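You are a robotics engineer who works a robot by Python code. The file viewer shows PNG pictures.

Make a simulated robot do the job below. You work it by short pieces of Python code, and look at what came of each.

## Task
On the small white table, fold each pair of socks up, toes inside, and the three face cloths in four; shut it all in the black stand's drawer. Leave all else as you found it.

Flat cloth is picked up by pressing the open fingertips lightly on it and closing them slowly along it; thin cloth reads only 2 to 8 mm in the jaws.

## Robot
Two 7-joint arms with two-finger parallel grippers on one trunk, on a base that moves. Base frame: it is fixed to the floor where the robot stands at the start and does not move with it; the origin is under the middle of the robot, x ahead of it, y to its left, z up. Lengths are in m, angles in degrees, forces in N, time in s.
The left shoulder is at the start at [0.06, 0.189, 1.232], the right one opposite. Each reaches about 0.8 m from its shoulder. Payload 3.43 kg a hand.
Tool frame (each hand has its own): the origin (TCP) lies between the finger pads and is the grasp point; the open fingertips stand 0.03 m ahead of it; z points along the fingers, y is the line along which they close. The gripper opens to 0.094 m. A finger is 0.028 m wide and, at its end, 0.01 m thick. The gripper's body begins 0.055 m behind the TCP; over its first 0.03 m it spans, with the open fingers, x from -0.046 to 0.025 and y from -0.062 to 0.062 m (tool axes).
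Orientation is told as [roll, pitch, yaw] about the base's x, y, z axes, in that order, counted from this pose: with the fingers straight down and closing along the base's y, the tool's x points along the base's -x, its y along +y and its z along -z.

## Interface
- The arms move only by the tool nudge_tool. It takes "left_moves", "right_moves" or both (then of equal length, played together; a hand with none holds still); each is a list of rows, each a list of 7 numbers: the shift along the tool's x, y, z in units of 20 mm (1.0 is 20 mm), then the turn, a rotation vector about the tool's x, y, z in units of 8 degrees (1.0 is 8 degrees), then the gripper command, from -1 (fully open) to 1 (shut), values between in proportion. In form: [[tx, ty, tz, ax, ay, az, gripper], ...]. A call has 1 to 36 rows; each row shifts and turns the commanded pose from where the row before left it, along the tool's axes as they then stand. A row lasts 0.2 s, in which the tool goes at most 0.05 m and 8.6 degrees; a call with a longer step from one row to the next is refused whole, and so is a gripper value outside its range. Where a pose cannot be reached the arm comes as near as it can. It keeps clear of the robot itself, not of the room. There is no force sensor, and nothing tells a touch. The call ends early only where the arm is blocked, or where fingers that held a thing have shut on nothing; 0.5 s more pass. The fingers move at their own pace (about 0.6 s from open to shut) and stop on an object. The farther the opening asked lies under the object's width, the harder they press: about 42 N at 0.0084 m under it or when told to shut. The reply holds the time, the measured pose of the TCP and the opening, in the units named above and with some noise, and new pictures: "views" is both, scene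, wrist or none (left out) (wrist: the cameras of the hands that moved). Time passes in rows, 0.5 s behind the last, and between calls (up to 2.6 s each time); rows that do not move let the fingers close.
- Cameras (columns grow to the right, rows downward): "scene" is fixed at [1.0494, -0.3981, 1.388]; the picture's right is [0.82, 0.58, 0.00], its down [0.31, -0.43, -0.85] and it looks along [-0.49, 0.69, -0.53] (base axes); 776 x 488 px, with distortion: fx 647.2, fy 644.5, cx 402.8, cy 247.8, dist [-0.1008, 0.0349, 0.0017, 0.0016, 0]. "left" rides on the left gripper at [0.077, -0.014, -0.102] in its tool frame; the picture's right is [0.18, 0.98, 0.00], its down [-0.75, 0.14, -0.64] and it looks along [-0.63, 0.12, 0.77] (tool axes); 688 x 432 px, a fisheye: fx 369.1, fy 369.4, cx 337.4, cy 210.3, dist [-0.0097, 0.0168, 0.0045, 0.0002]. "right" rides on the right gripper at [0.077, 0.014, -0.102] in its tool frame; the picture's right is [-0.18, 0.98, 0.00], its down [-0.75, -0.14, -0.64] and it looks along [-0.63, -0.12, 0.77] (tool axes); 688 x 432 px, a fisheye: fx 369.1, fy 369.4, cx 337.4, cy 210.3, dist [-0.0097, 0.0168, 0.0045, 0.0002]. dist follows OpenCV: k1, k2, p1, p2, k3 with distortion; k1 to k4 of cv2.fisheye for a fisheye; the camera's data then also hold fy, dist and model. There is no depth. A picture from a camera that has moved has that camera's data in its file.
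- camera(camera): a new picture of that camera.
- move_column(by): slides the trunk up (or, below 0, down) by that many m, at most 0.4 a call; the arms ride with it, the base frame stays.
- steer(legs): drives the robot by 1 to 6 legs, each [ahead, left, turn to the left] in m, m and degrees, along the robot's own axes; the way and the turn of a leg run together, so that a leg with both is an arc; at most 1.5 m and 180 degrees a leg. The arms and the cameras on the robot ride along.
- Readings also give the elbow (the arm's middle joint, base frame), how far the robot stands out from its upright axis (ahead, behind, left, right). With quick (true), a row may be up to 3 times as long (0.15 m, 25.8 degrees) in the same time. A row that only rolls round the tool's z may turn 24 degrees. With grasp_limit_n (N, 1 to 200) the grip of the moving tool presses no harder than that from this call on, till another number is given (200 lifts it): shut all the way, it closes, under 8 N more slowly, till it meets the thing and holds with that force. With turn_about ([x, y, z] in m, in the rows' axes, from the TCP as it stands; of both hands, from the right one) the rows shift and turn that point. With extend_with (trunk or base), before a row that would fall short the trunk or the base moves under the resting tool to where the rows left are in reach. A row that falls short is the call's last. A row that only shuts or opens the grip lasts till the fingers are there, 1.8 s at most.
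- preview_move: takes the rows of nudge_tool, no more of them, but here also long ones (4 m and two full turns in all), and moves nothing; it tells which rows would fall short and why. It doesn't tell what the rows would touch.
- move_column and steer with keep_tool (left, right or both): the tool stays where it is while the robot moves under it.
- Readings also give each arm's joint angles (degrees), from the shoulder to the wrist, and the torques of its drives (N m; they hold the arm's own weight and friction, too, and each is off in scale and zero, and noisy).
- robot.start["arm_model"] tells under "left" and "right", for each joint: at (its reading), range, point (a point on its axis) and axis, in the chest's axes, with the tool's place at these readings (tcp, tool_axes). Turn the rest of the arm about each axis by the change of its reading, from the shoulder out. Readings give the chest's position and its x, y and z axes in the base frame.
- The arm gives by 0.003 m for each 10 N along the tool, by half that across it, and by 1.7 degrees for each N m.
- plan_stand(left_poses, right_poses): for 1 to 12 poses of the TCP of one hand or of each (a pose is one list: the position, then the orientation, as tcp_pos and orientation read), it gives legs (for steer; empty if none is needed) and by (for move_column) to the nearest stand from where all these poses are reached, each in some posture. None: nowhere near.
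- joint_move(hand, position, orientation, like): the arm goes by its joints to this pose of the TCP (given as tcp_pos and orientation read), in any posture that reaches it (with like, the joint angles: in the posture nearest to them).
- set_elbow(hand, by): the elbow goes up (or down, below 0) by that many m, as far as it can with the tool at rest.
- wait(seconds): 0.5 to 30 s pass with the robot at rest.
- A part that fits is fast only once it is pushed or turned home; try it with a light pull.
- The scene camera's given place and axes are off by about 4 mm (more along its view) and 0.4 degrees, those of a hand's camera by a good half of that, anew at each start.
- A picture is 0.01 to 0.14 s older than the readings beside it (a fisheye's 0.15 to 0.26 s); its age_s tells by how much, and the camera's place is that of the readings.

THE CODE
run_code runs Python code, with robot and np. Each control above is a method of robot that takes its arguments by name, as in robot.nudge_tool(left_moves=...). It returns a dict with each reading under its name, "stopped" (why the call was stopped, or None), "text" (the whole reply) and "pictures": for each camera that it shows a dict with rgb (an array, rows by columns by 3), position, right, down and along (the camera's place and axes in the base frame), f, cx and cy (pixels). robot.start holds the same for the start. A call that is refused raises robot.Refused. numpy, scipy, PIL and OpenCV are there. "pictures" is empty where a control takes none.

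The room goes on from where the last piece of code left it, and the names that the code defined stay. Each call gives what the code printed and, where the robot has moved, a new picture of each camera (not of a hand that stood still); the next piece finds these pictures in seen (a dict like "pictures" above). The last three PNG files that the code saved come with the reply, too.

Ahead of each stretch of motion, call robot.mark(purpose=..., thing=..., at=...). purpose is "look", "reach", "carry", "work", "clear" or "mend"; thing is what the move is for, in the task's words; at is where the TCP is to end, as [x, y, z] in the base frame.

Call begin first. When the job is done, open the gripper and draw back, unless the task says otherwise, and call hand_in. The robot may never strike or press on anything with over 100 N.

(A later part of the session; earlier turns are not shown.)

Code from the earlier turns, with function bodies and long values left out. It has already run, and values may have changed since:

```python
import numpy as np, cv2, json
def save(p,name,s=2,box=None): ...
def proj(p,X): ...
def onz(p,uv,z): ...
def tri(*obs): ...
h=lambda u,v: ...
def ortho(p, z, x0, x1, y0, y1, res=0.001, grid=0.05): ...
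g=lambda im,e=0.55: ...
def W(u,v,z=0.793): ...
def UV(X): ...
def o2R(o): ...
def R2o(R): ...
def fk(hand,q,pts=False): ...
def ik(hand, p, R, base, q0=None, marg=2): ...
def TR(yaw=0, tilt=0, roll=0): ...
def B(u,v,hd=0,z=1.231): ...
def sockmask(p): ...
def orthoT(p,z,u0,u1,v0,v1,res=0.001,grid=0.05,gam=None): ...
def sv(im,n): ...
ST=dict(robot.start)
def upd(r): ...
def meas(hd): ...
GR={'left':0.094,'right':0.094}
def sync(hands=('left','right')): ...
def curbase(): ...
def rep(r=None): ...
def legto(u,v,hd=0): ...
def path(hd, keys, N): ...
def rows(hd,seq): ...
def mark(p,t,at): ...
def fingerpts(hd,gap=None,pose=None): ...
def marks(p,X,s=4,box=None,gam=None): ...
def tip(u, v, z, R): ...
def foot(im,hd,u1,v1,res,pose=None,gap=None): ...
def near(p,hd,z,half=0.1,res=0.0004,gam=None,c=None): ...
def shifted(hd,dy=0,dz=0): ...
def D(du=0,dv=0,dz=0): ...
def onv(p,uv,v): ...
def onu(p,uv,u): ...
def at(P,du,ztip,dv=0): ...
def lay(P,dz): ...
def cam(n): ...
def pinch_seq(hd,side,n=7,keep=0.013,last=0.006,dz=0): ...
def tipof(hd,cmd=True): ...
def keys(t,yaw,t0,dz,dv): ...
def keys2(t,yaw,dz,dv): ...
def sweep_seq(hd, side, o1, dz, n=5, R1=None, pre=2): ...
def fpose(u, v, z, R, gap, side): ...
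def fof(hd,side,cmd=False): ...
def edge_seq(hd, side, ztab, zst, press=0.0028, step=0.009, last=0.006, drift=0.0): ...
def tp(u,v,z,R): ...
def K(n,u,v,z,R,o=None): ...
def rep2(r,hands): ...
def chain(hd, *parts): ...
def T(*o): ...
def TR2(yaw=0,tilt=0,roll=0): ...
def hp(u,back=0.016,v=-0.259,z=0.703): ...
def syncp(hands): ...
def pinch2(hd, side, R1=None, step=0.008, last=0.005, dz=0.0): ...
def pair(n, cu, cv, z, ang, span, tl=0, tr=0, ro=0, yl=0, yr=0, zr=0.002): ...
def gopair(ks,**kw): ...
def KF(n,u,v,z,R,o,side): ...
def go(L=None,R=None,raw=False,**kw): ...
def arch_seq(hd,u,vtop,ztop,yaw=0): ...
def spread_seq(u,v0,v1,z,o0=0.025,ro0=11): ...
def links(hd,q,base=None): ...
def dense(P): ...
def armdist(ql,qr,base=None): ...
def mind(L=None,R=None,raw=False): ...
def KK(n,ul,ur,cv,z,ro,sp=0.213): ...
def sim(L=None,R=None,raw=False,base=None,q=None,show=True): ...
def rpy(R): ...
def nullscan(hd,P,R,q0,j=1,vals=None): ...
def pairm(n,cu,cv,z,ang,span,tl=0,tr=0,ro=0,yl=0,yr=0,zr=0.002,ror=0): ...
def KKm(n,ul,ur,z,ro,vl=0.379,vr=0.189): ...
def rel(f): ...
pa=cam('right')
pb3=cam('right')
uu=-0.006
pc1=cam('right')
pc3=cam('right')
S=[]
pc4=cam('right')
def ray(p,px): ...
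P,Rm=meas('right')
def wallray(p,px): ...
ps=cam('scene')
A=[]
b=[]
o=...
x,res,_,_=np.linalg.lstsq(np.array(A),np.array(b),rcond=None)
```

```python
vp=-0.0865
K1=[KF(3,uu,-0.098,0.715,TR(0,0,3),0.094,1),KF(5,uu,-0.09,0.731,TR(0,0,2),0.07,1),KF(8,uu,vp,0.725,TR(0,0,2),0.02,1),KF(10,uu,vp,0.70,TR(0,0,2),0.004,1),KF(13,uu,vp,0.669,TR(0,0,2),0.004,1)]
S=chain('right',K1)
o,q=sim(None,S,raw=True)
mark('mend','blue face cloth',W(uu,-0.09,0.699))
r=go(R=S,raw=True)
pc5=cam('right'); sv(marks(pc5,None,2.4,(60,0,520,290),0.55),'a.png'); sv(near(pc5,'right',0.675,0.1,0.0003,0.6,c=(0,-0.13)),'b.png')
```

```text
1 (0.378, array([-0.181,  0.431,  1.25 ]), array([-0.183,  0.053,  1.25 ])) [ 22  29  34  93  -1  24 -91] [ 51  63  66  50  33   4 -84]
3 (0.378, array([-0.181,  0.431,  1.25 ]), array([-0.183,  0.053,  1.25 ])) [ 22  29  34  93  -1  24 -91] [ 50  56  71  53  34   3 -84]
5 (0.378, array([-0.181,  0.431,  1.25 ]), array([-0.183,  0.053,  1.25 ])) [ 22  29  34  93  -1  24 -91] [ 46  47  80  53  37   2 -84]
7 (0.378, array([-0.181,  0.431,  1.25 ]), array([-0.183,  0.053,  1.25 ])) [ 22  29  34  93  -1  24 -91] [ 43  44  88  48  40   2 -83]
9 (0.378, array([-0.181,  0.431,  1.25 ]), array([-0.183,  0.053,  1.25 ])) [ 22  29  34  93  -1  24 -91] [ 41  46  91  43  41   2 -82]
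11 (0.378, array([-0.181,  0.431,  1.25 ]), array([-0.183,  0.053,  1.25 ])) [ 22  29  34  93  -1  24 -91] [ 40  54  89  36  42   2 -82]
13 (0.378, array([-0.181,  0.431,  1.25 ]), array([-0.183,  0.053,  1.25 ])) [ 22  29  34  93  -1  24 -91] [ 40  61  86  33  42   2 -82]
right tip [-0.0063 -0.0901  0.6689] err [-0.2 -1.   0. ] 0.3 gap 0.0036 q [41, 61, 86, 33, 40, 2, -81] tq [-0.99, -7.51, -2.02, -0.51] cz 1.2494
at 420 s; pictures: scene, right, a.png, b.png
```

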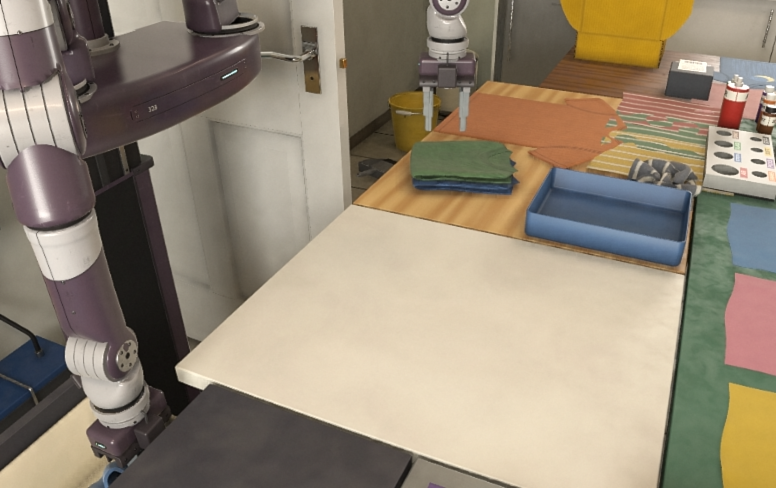

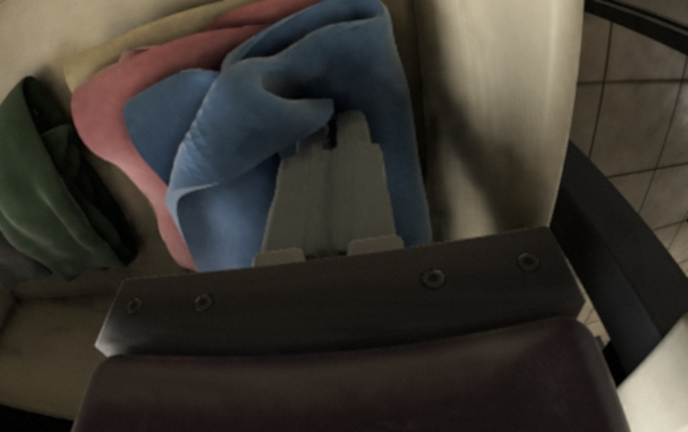

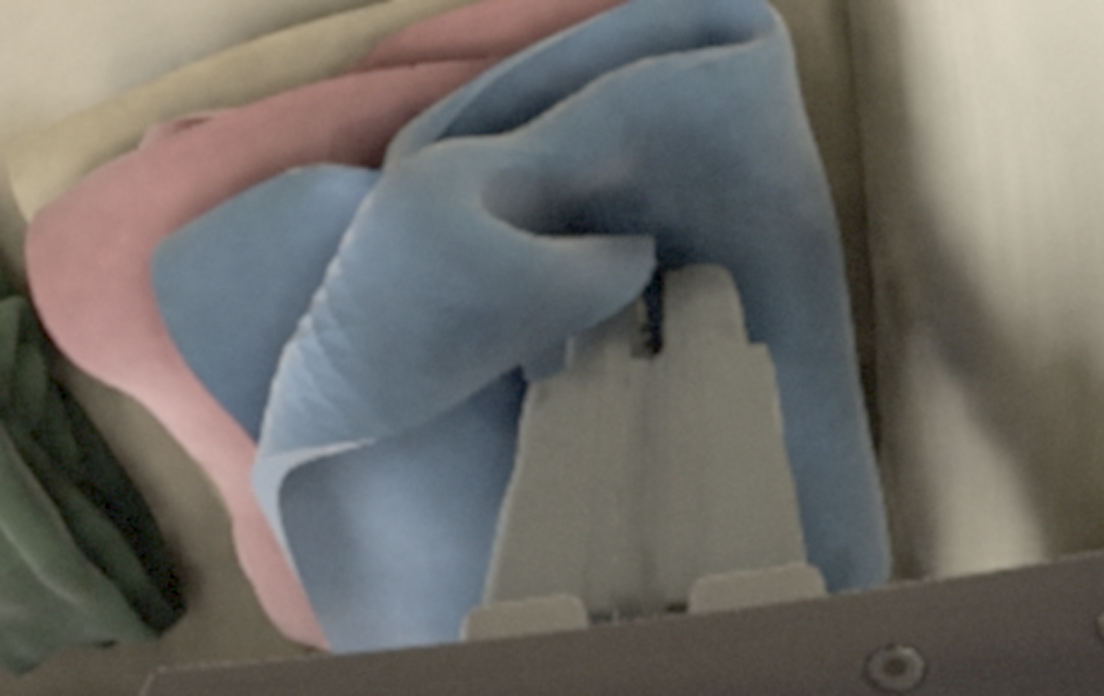

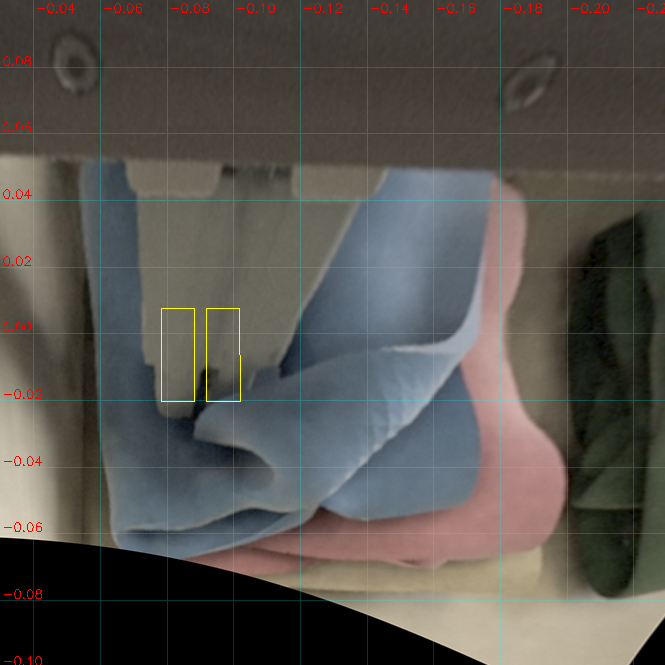

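```python
print(tipof('right'),GR,ST['right_finger_gap'])
os_=[0.010,0.02,0.03,0.04,0.05,0.06,0.07,0.08,0.088,0.094,0.094]
ros=[1,-1,-3,-4.5,-5,-5,-5,-4.8,-4.6,-4.5,-4.5]
S=[]
for i,(o,ro) in enumerate(zip(os_,ros)):
    R=TR(0,0,ro); og=0.004 if i==0 else (os_[i-1]+o)/2
    S.append((fpose(uu,vp,0.669,R,o,1),R,max(og,0.013) if i>0 else og))
o,q=sim(None,S,raw=True)
_=go(R=S,raw=True,dry=True)
```

```text
[-0.006  -0.089   0.6689] {'left': np.float64(0.052), 'right': np.float64(0.004)} 0.0036
1 (0.378, array([-0.181,  0.431,  1.25 ]), array([-0.183,  0.053,  1.25 ])) [ 22  29  34  93  -1  24 -91] [ 40  61  86  33  40   1 -80]
3 (0.378, array([-0.181,  0.431,  1.25 ]), array([-0.183,  0.053,  1.25 ])) [ 22  29  34  93  -1  24 -91] [ 39  61  86  34  41  -4 -80]
5 (0.378, array([-0.181,  0.431,  1.25 ]), array([-0.183,  0.053,  1.25 ])) [ 22  29  34  93  -1  24 -91] [ 39  61  85  36  42  -6 -81]
7 (0.378, array([-0.181,  0.431,  1.25 ]), array([-0.183,  0.053,  1.25 ])) [ 22  29  34  93  -1  24 -91] [ 41  61  82  38  41  -6 -82]
9 (0.378, array([-0.181,  0.431,  1.25 ]), array([-0.183,  0.053,  1.25 ])) [ 22  29  34  93  -1  24 -91] [ 43  62  80  39  41  -5 -84]
11 (0.378, array([-0.181,  0.431,  1.25 ]), array([-0.183,  0.053,  1.25 ])) [ 22  29  34  93  -1  24 -91] [ 43  62  79  40  41  -5 -85]
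right_moves 11 max step 0.0051 2.0
every row is in reach
at 420 s; pictures: scene
```

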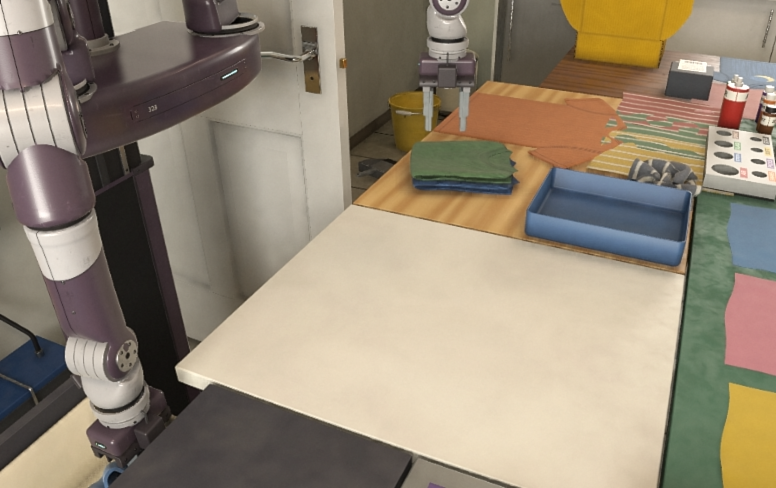

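```python
mark('mend','blue face cloth',W(uu,-0.131,0.703))
r=go(R=S,raw=True)
pc6=cam('right'); sv(marks(pc6,None,2.4,(110,0,570,290),0.55),'a.png'); sv(near(pc6,'right',0.675,0.1,0.0003,0.6,c=(0,-0.13)),'b.png')
```

```text
right tip [-0.0058 -0.1335  0.6718] err [ 0.2 -0.2 -0.9] 0.2 gap 0.0939 q [44, 63, 78, 40, 40, -5, -84] tq [-0.75, -9.79, -4.11, -1.26] cz 1.2493
at 423 s; pictures: scene, right, a.png, b.png
```

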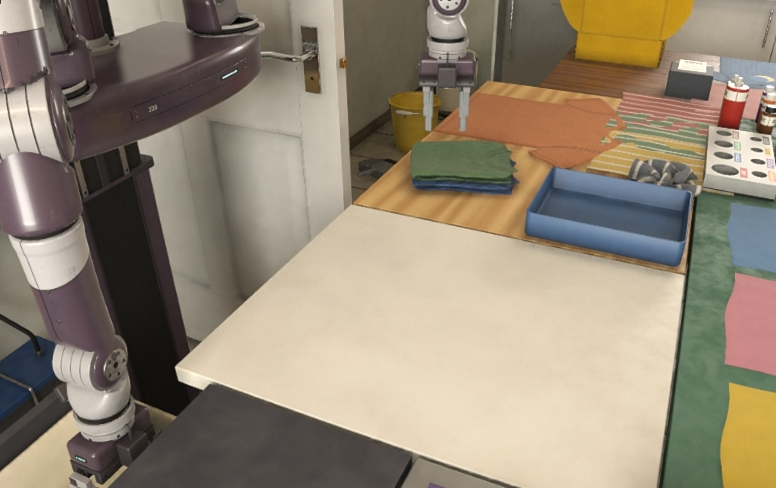

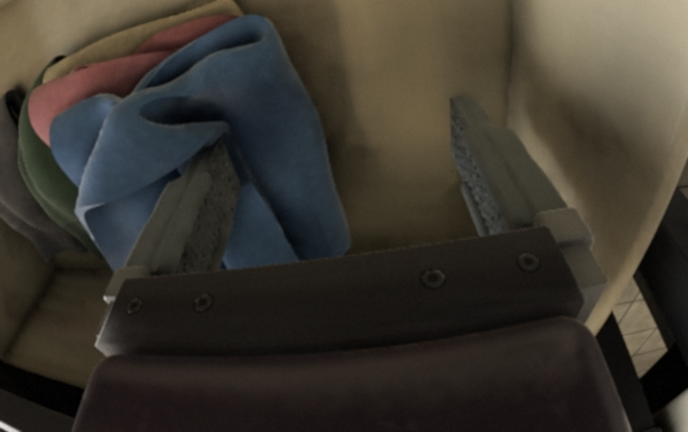

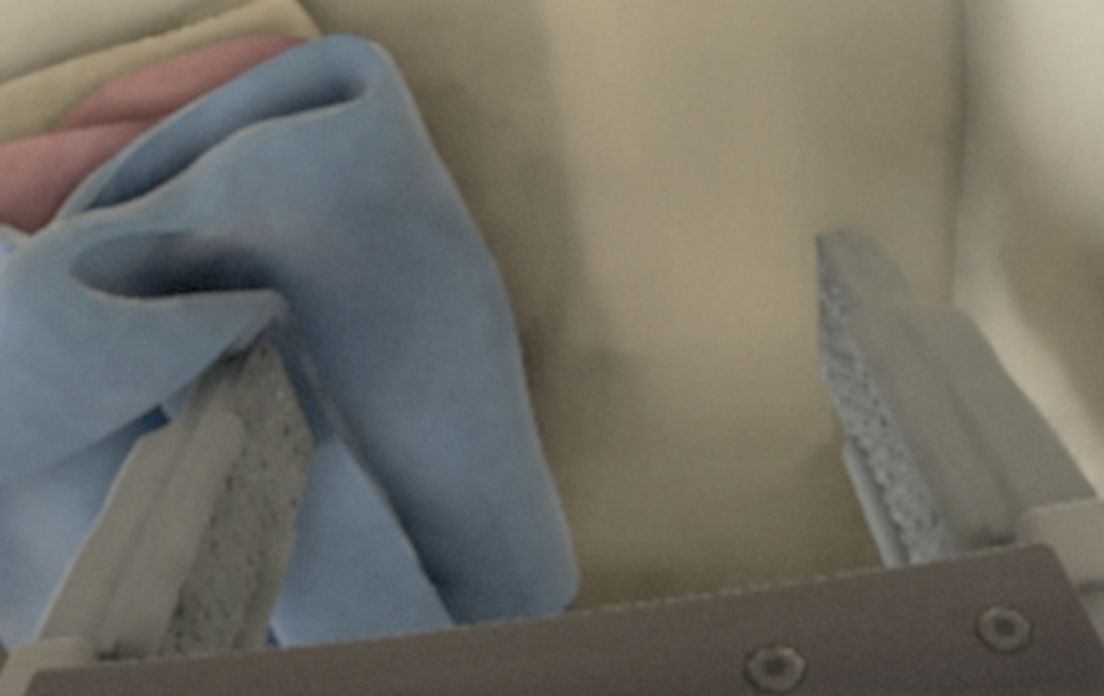

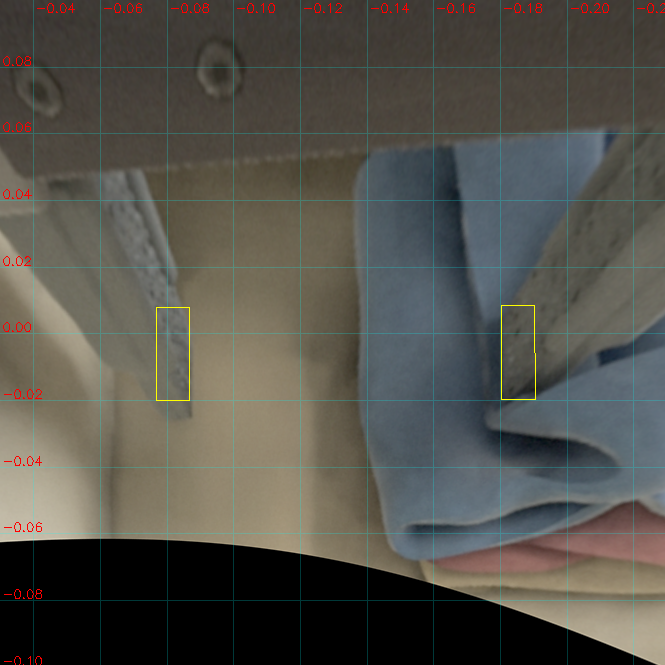

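```python
mark('mend','blue face cloth',W(-0.02,-0.165,0.78))
r=go(R=[K(2,uu,-0.137,0.69,TR(0,0,-3),0.094),K(5,-0.012,-0.158,0.725,TR(0,0,0),0.094),K(7,-0.025,-0.165,0.752,TR(0,0,1),0.094)])
pd1=cam('right'); sv(marks(pd1,None,2.4,(0,0,460,290),0.55),'a.png'); sv(orthoT(pd1,0.665,-0.1,0.11,-0.48,-0.04,0.0004,0.02,0.6),'b.png')
ps=cam('scene'); sv(marks(ps,None,5,(0,350,220,488),0.8),'c.png')
```

```text
right tip [-0.0255 -0.1658  0.75  ] err [-0.5 -0.8 -2. ] 0.3 gap 0.0939 q [55, 46, 72, 63, 33, 1, -88] tq [-1.05, -9.79, -6.0, -1.16] cz 1.2491
at 425 s; pictures: scene, right, a.png, b.png, c.png
```

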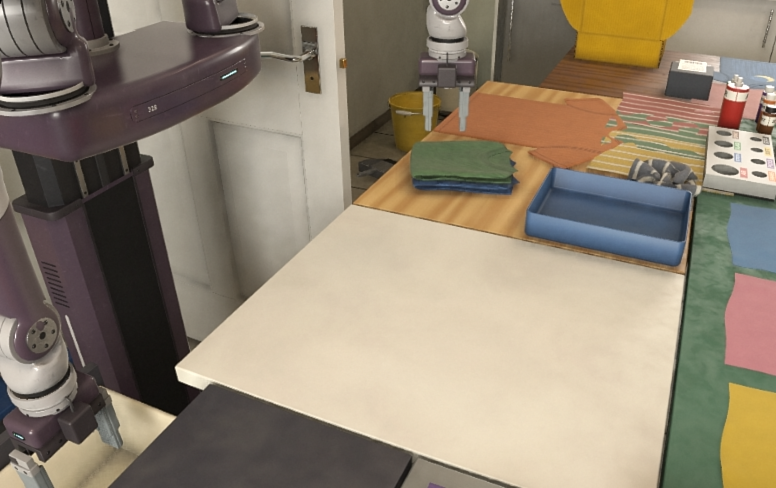

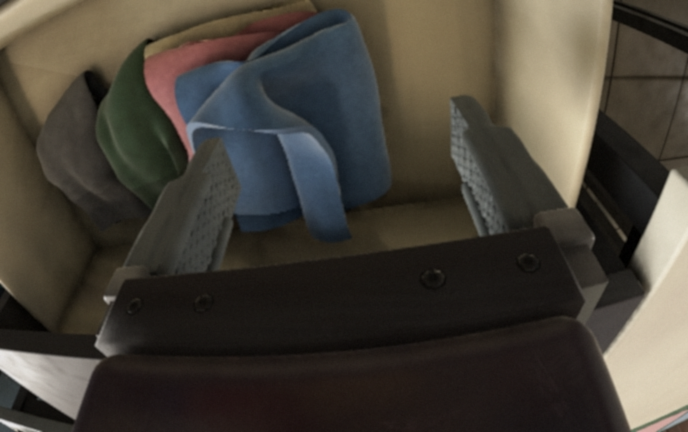

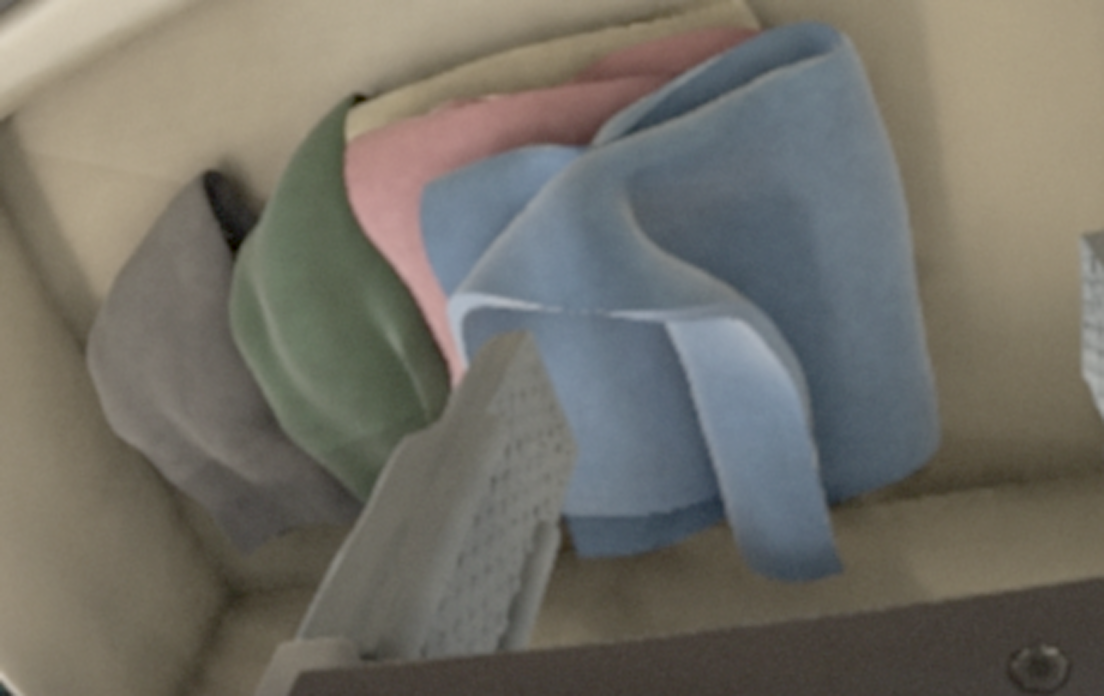

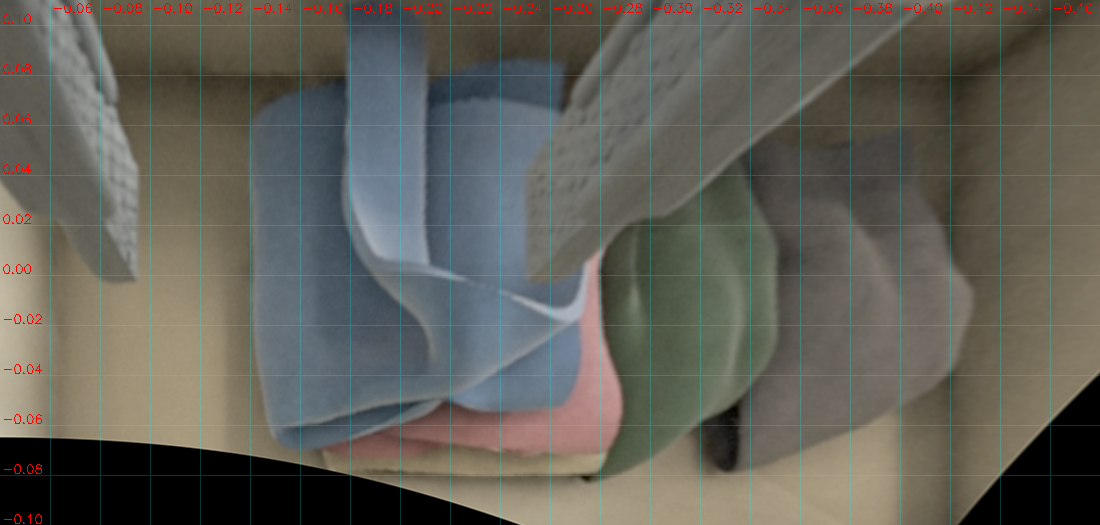

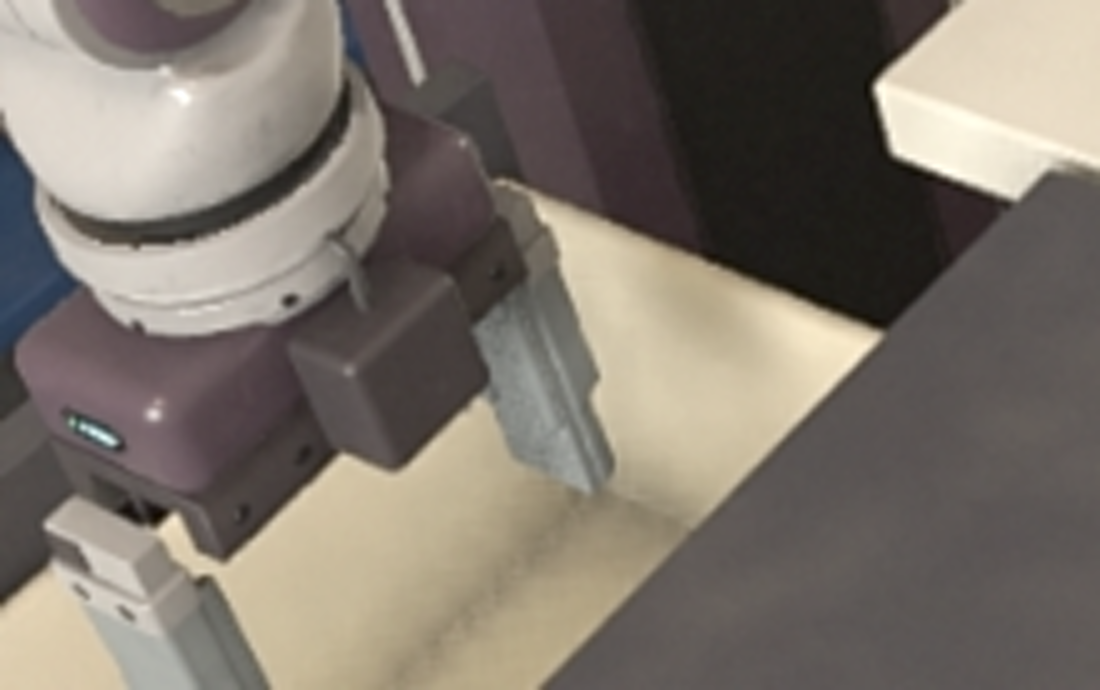

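```python
Rp=TR(0,6,0)
KRr=[K(4,-0.004,-0.147,0.745,TR(0,4,0),0.012),K(7,0.006,-0.146,0.712,Rp,0.004),K(9,0.007,-0.155,0.699,Rp,0.004),K(13,0.007,-0.20,0.70,Rp,0.004),K(16,0.005,-0.235,0.706,Rp,0.004),K(20,-0.02,-0.232,0.755,TR(0,2,0),0.004)]
o,q=sim(None,KRr)
_=go(R=KRr,dry=True)
```

```text
1 (0.378, array([-0.182,  0.431,  1.25 ]), array([-0.184,  0.053,  1.249])) [ 22  29  34  93  -1  24 -91] [ 53  42  79  57  35   2 -89]
3 (0.378, array([-0.182,  0.431,  1.25 ]), array([-0.184,  0.053,  1.249])) [ 22  29  34  93  -1  24 -91] [ 51  38  90  47  39   4 -90]
5 (0.378, array([-0.182,  0.431,  1.25 ]), array([-0.184,  0.053,  1.249])) [ 22  29  34  93  -1  24 -91] [ 50  40  95  38  42   5 -92]
7 (0.378, array([-0.182,  0.431,  1.25 ]), array([-0.184,  0.053,  1.249])) [ 22  29  34  93  -1  24 -91] [ 50  48  95  30  48   6 -98]
9 (0.378, array([-0.182,  0.431,  1.25 ]), array([-0.184,  0.053,  1.249])) [ 22  29  34  93  -1  24 -91] [ 51  53  90  28  46   6 -98]
11 (0.378, array([-0.182,  0.431,  1.25 ]), array([-0.184,  0.053,  1.249])) [ 22  29  34  93  -1  24 -91] [ 54  56  84  32  44   7 -97]
13 (0.378, array([-0.182,  0.431,  1.25 ]), array([-0.184,  0.053,  1.249])) [ 22  29  34  93  -1  24 -91] [ 57  59  76  36  39   8 -96]
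15 (0.378, array([-0.182,  0.431,  1.25 ]), array([-0.184,  0.053,  1.249])) [ 22  29  34  93  -1  24 -91] [ 60  62  67  40  33   9 -93]
17 (0.378, array([-0.182,  0.431,  1.25 ]), array([-0.184,  0.053,  1.249])) [ 22  29  34  93  -1  24 -91] [ 60  61  65  43  31   9 -92]
19 (0.378, array([-0.182,  0.431,  1.25 ]), array([-0.184,  0.053,  1.249])) [ 22  29  34  93  -1  24 -91] [ 61  56  62  55  26   7 -87]
20 (0.378, array([-0.182,  0.431,  1.25 ]), array([-0.184,  0.053,  1.249])) [ 22  29  34  93  -1  24 -91] [ 61  54  56  64  21   5 -82]
right_moves 20 max step 0.0192 1.5
every row is in reach
at 425 s; pictures: scene
```

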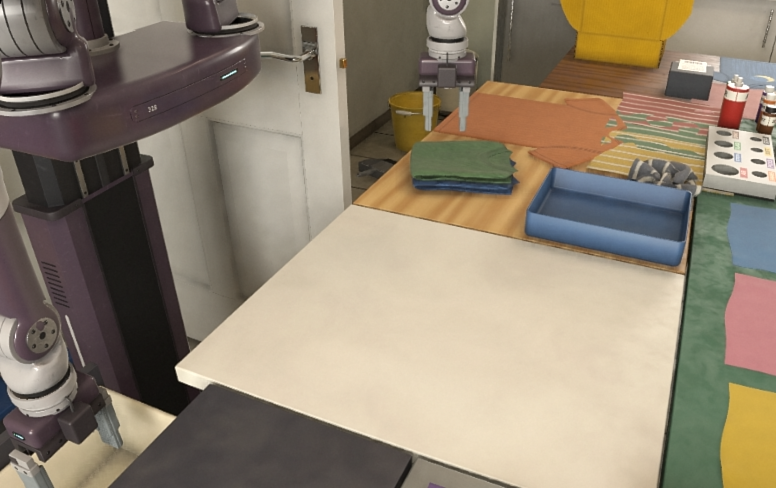

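```python
Rp=TR(0,2,0)
KRr=[K(4,-0.008,-0.149,0.746,Rp,0.012),K(7,0.0,-0.147,0.712,Rp,0.004),K(9,0.001,-0.151,0.70,Rp,0.004)]
mark('mend','blue face cloth',W(0.0,-0.151,0.73))
r=go(R=KRr)
pd2=cam('right'); sv(marks(pd2,None,2.4,(60,0,520,290),0.55),'a.png')
```

```text
right tip [ 0.001  -0.1521  0.6975] err [ 0.1 -1.2 -2.1] 0.4 gap 0.0048 q [50, 56, 77, 43, 36, 3, -86] tq [-0.78, -10.37, -4.48, -1.55] cz 1.2491
at 427 s; pictures: scene, right, a.png
```

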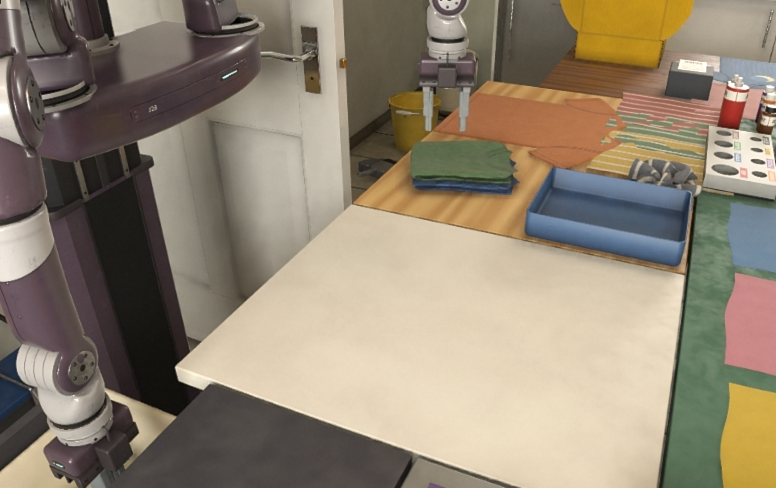

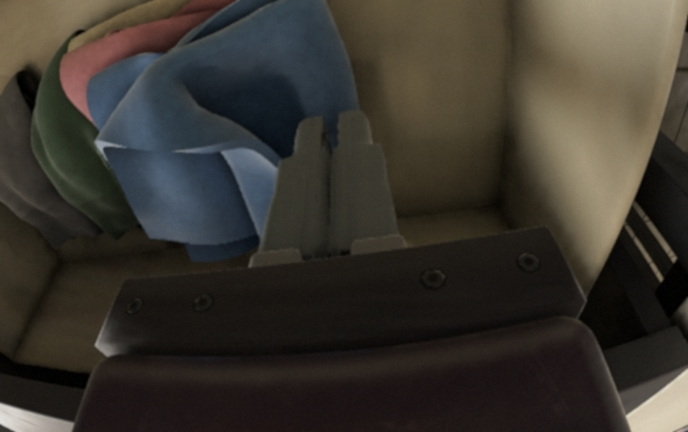

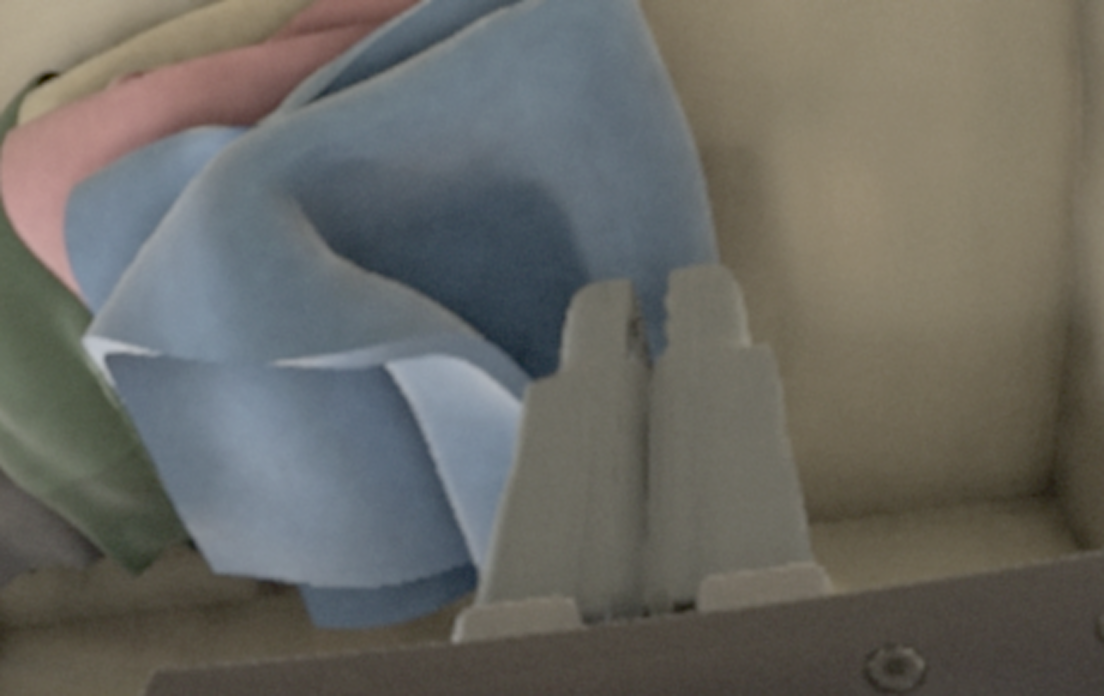

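```python
print('top tube end',T((pd1,(188,126)),(pd2,(96,141))))
print('lower tube end',T((pd1,(177,78)),(pd2,(88,84))))
print('L1 far',T((pd1,(241,232)),(pd2,(190,260))))
print('junction',T((pd1,(277,133)),(pd2,(221,152))))
KRr=[K(4,0.001,-0.19,0.702,Rp,0.004),K(8,0.0,-0.232,0.708,Rp,0.004),K(12,-0.022,-0.228,0.757,TR(0,1,0),0.004)]
mark('mend','blue face cloth',W(-0.022,-0.228,0.787))
r=go(R=KRr)
pd3=cam('right'); sv(marks(pd3,None,2.4,(100,0,560,290),0.55),'a.png'); sv(orthoT(pd3,0.68,-0.1,0.11,-0.48,-0.04,0.0004,0.02,0.6),'b.png')
```

```text
top tube end (array([-0.0905, -0.1464,  0.8559]), [0.0304, 0.0304])
lower tube end (array([-0.0905, -0.1464,  0.8559]), [0.0305, 0.0305])
L1 far (array([-0.0912, -0.1469,  0.8554]), [0.0303, 0.0303])
junction (array([-0.0895, -0.1458,  0.8568]), [0.0303, 0.0303])
right tip [-0.0216 -0.2294  0.7553] err [ 0.3 -1.6 -1.5] 0.3 gap 0.0048 q [61, 56, 50, 70, 21, 3, -82] tq [-0.34, -11.22, -7.02, -1.36] cz 1.2489
at 430 s; pictures: scene, right, a.png, b.png
```

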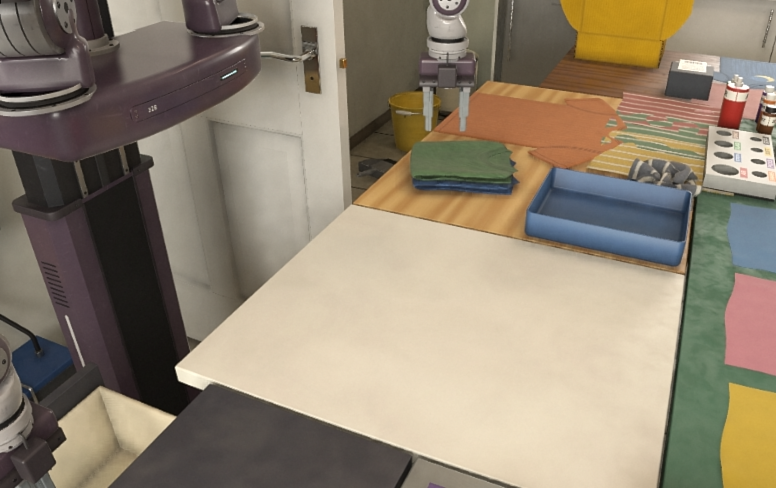

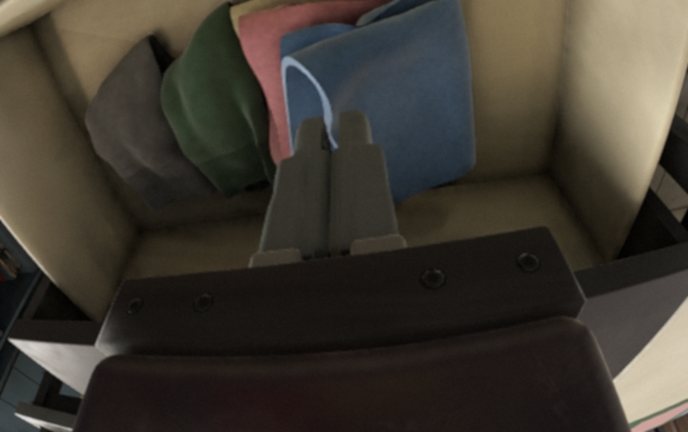

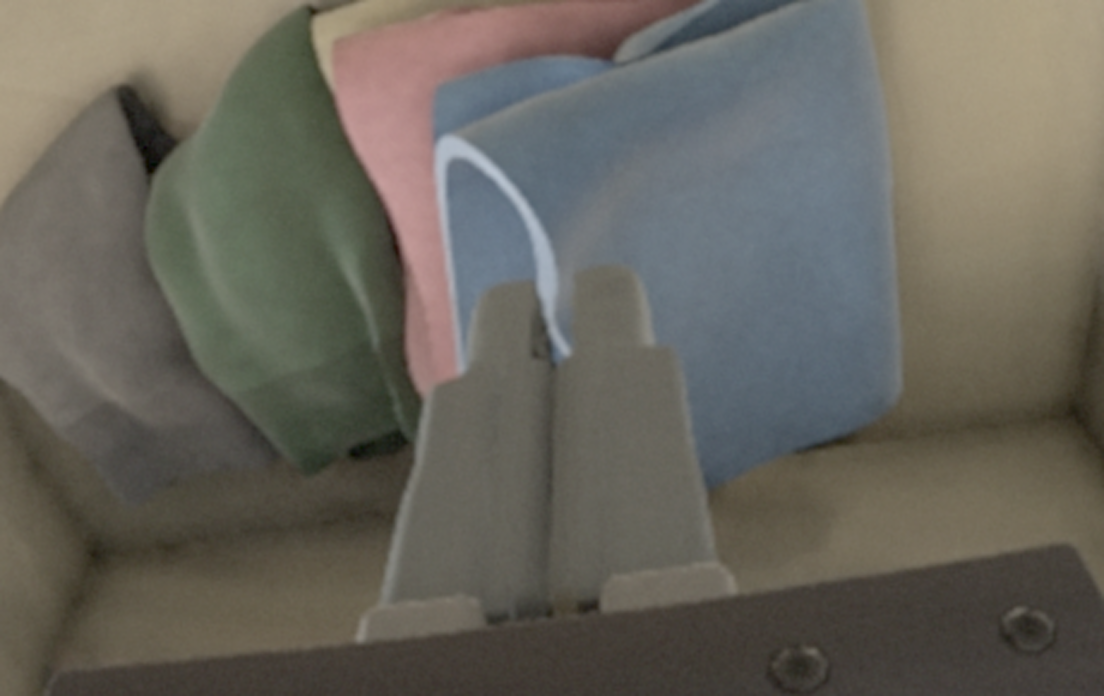

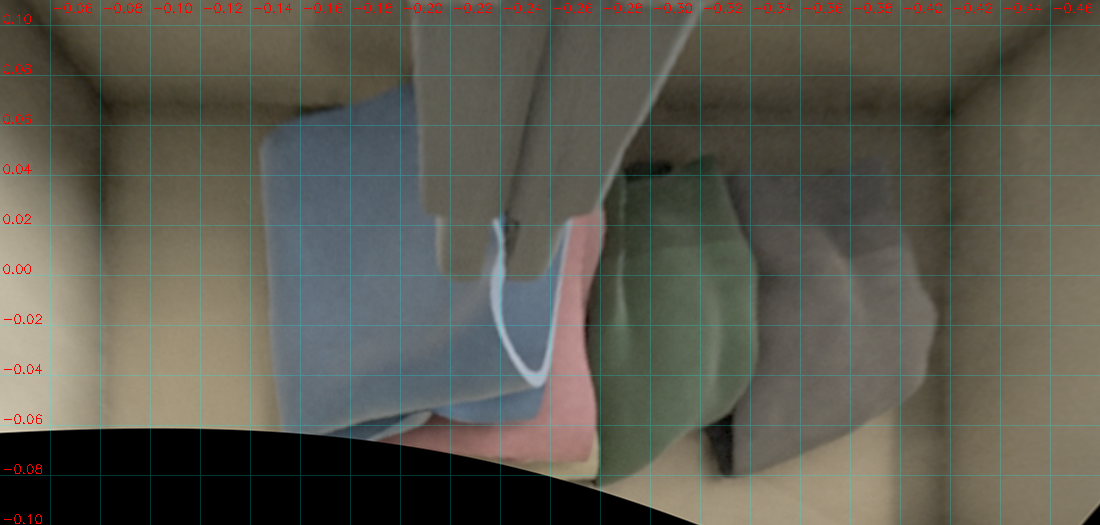

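```python
def ray(p,uv):
    uv=np.array(uv,float).reshape(-1,1,2)
    Km=np.array([[p['f'],0,p['cx']],[0,p.get('fy',p['f']),p['cy']],[0,0,1]]); ds=np.array(p['dist'],float)
    xy=(cv2.fisheye.undistortPoints(uv,Km,ds) if len(ds)==4 else cv2.undistortPoints(uv,Km,ds)).reshape(-1,2)
    dd=xy[:,:1]*np.array(p['right'])+xy[:,1:]*np.array(p['down'])+np.array(p['along'])
    return dd/np.linalg.norm(dd,axis=1,keepdims=True)
for p_ in (pd1,ps):
    X_=onz(p_,(200,120),0.7); print(proj(p_,X_))
print('top tube end (before)',T((pd1,(188,126)),(pd2,(96,141))))
print('lower tube end',T((pd1,(177,78)),(pd2,(88,84)),(pd3,(281,37))))
print('lower tube kink',T((pd1,(246,61)),(pd2,(165,53)),(pd3,(356,25))))
print('L1 far',T((pd1,(241,232)),(pd2,(190,260))))
print('beige corner',T((pd1,(145,48)),(pd3,(230,7))), 'pink corner',T((pd1,(144,61)),(pd3,(239,18))))
sv(np.hstack([marks(pd1,None,3.5,(130,0,290,130),0.55),marks(pd3,None,3.5,(220,0,400,130),0.55)]),'a.png')
```

```text
[[199.9779853  119.99255432]]
[[200.03234731 120.02194351]]
top tube end (before) (array([-0.037 , -0.2422,  0.718 ]), [0.0002, 0.0002])
lower tube end (array([-0.0575, -0.2515,  0.6937]), [0.0011, 0.0021, 0.0018])
lower tube kink (array([-0.0556, -0.2117,  0.6889]), [0.0016, 0.0013, 0.0014])
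L1 far (array([ 0.0575, -0.2497,  0.6966]), [0.0003, 0.0003])
beige corner (array([-0.0773, -0.2857,  0.6533]), [0.0012, 0.0012]) pink corner (array([-0.0724, -0.2748,  0.6792]), [0.0009, 0.0009])
at 430 s; pictures: a.png
```

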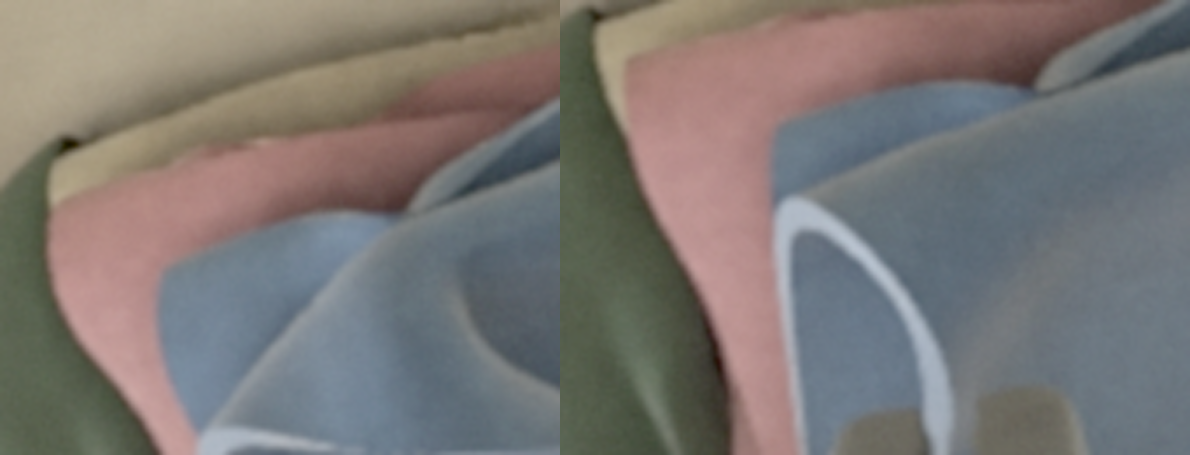

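```python
uu=-0.005; Rs=TR(0,0,6)
KRr=[KF(4,-0.012,-0.182,0.738,TR(0,0,4),0.048,-1),KF(8,uu,-0.176,0.685,Rs,0.048,-1),KF(11,uu,-0.176,0.662,Rs,0.048,-1)]
o,q=sim(None,KRr,show=False); print(q['right'])
mark('mend','face cloths',W(uu,-0.155,0.694))
r=go(R=KRr)
print(fof('right',-1,False))
pd4=cam('right'); sv(marks(pd4,None,2.4,(60,0,520,290),0.55),'a.png'); sv(near(pd4,'right',0.67,0.1,0.0003,0.6,c=(0,-0.19)),'b.png')
```

```text
[ 52.   72.1  58.8  47.6  29.7   7.2 -81.9]
right tip [-0.0047 -0.1542  0.6649] err [ 0.3 -2.   0.4] 0.3 gap 0.0479 q [52, 72, 59, 47, 28, 8, -81] tq [-1.11, -8.47, -3.11, -0.75] cz 1.2494
[-0.0048 -0.178   0.6624]
at 432 s; pictures: scene, right, a.png, b.png
```

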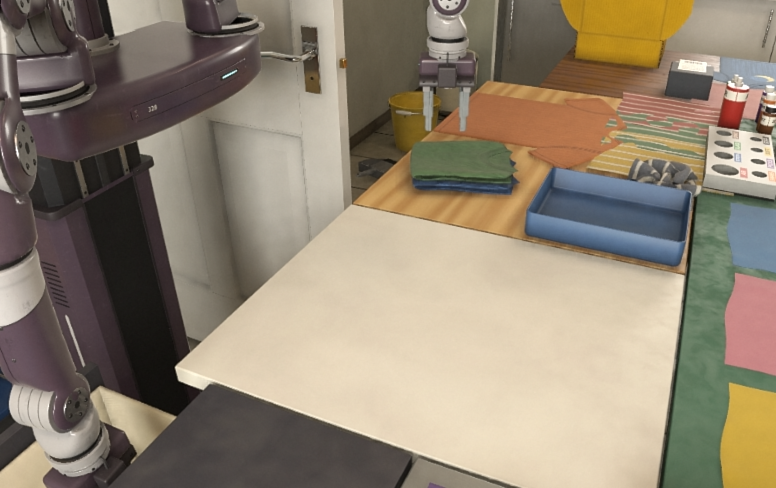

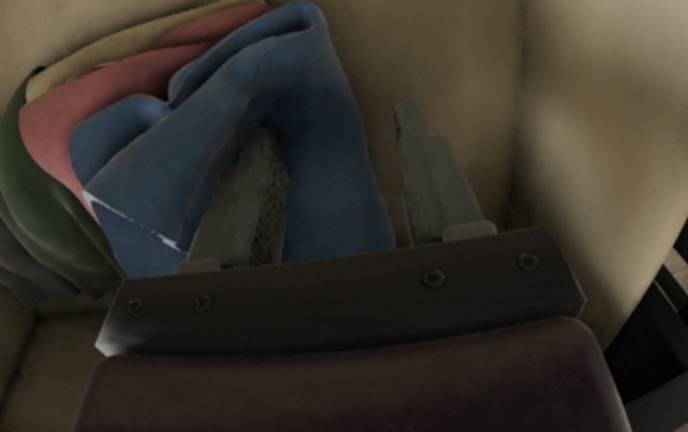

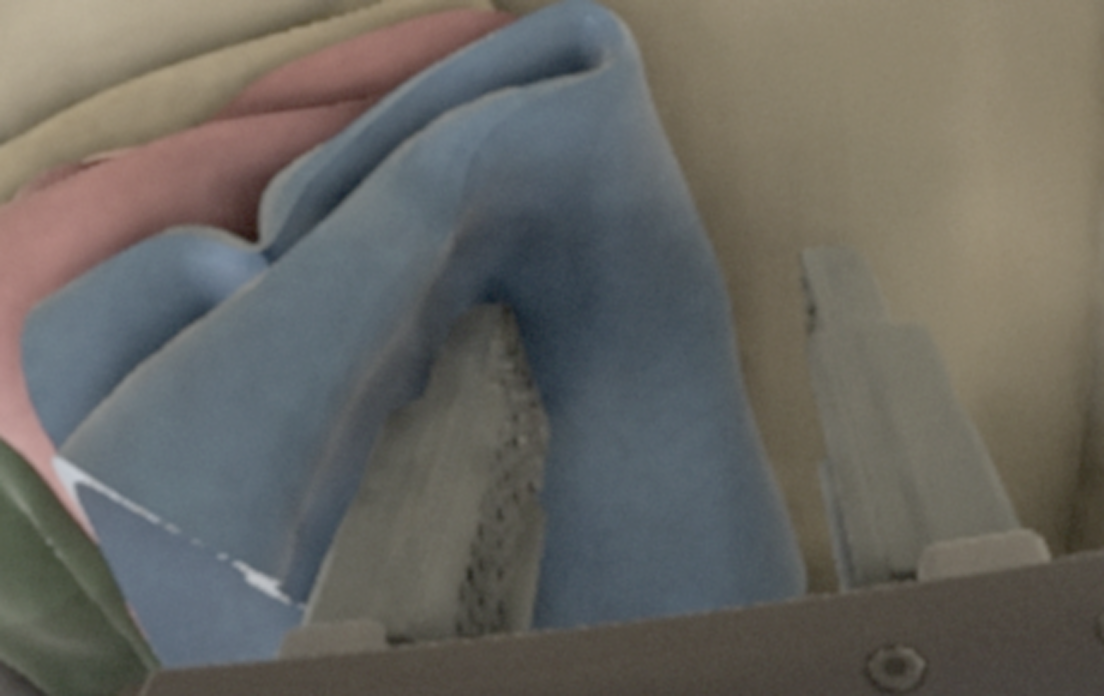

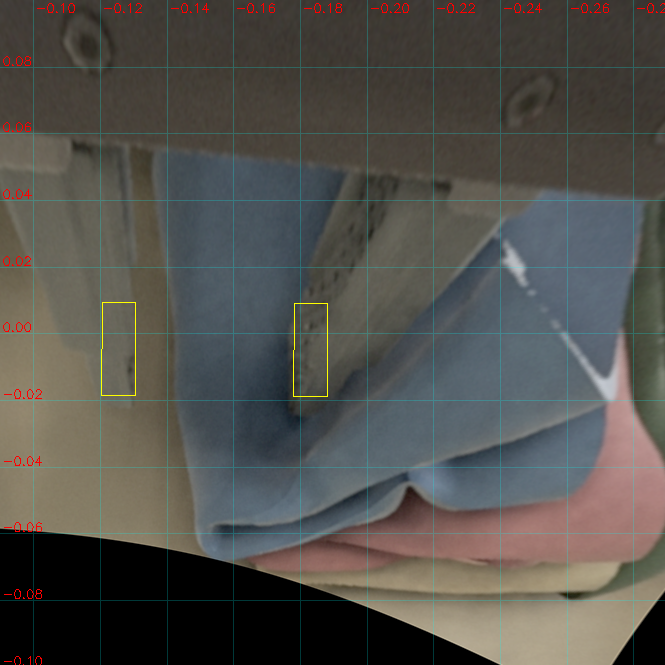

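```python
mark('mend','face cloths',W(uu,-0.11,0.694))
r=go(R=[KF(7,uu,-0.131,0.6615,Rs,0.048,-1)])
print(fof('right',-1,False))
pd5=cam('right'); sv(marks(pd5,None,2.4,(0,0,460,290),0.55),'a.png'); sv(near(pd5,'right',0.67,0.12,0.00035,0.6,c=(0,-0.17)),'b.png')
```

```text
right tip [-0.0047 -0.1076  0.6633] err [ 0.3 -0.5 -0.7] 0.2 gap 0.0479 q [46, 67, 74, 38, 39, 7, -85] tq [-0.38, -9.11, -4.18, -1.45] cz 1.2492
[-0.0048     -0.1314      0.66067906]
at 434 s; pictures: scene, right, a.png, b.png
```

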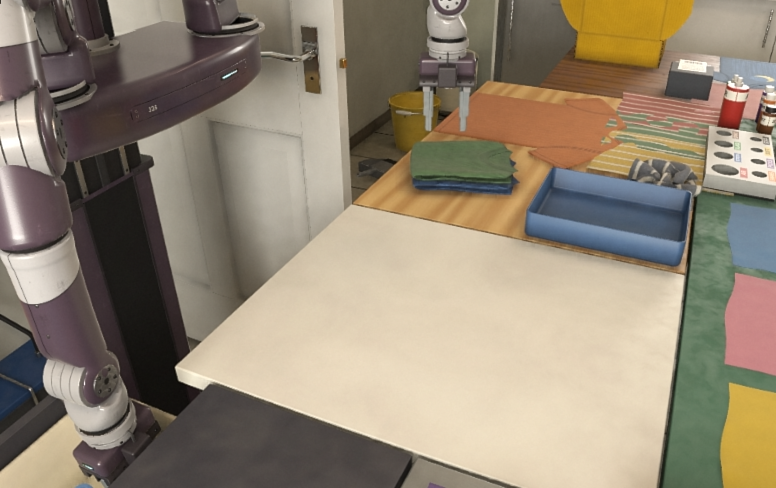

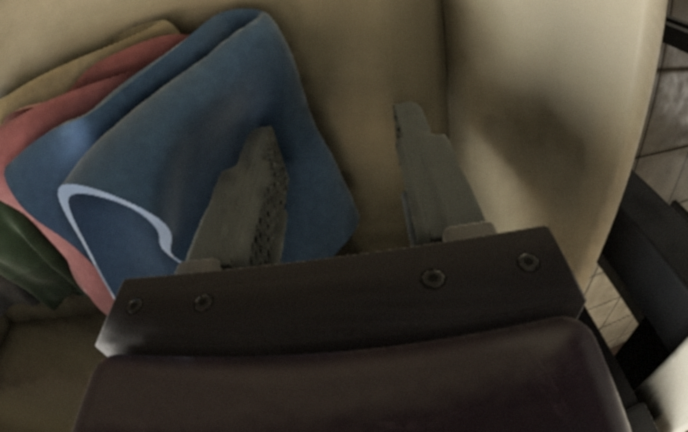

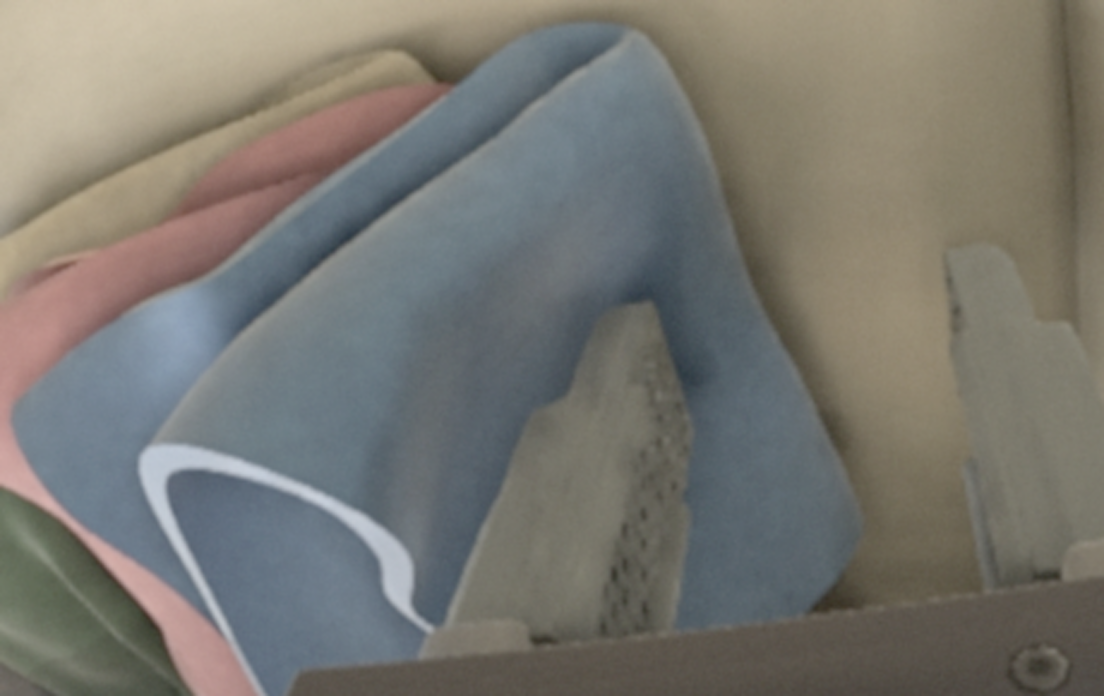

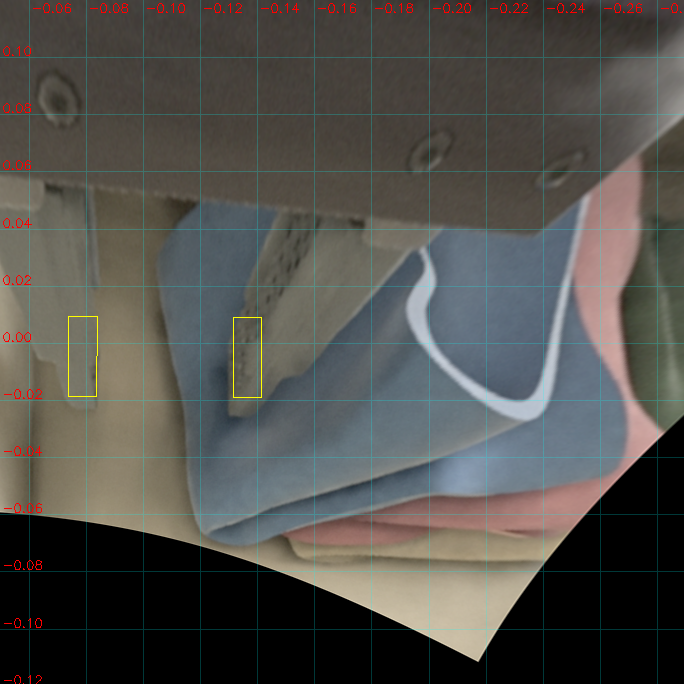

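```python
mark('mend','blue face cloth',W(-0.025,-0.18,0.79))
r=go(R=[KF(3,uu,-0.136,0.70,TR(0,0,4),0.05,-1),KF(6,-0.012,-0.18,0.738,TR(0,0,2),0.075,-1),K(9,-0.028,-0.18,0.762,TR(0,0,1),0.094)])
pd6=cam('right'); sv(marks(pd6,None,2.4,(60,0,520,290),0.55),'a.png'); sv(orthoT(pd6,0.68,-0.1,0.11,-0.40,-0.04,0.0004,0.02,0.6),'b.png')
ps=cam('scene'); sv(marks(ps,None,5,(0,350,220,488),0.8),'c.png')
```

```text
right tip [-0.0277 -0.1811  0.7603] err [ 0.3 -1.4 -1.7] 0.6 gap 0.0935 q [57, 46, 66, 67, 28, 2, -85] tq [-0.89, -10.31, -5.7, -1.21] cz 1.249
at 437 s; pictures: scene, right, a.png, b.png, c.png
```

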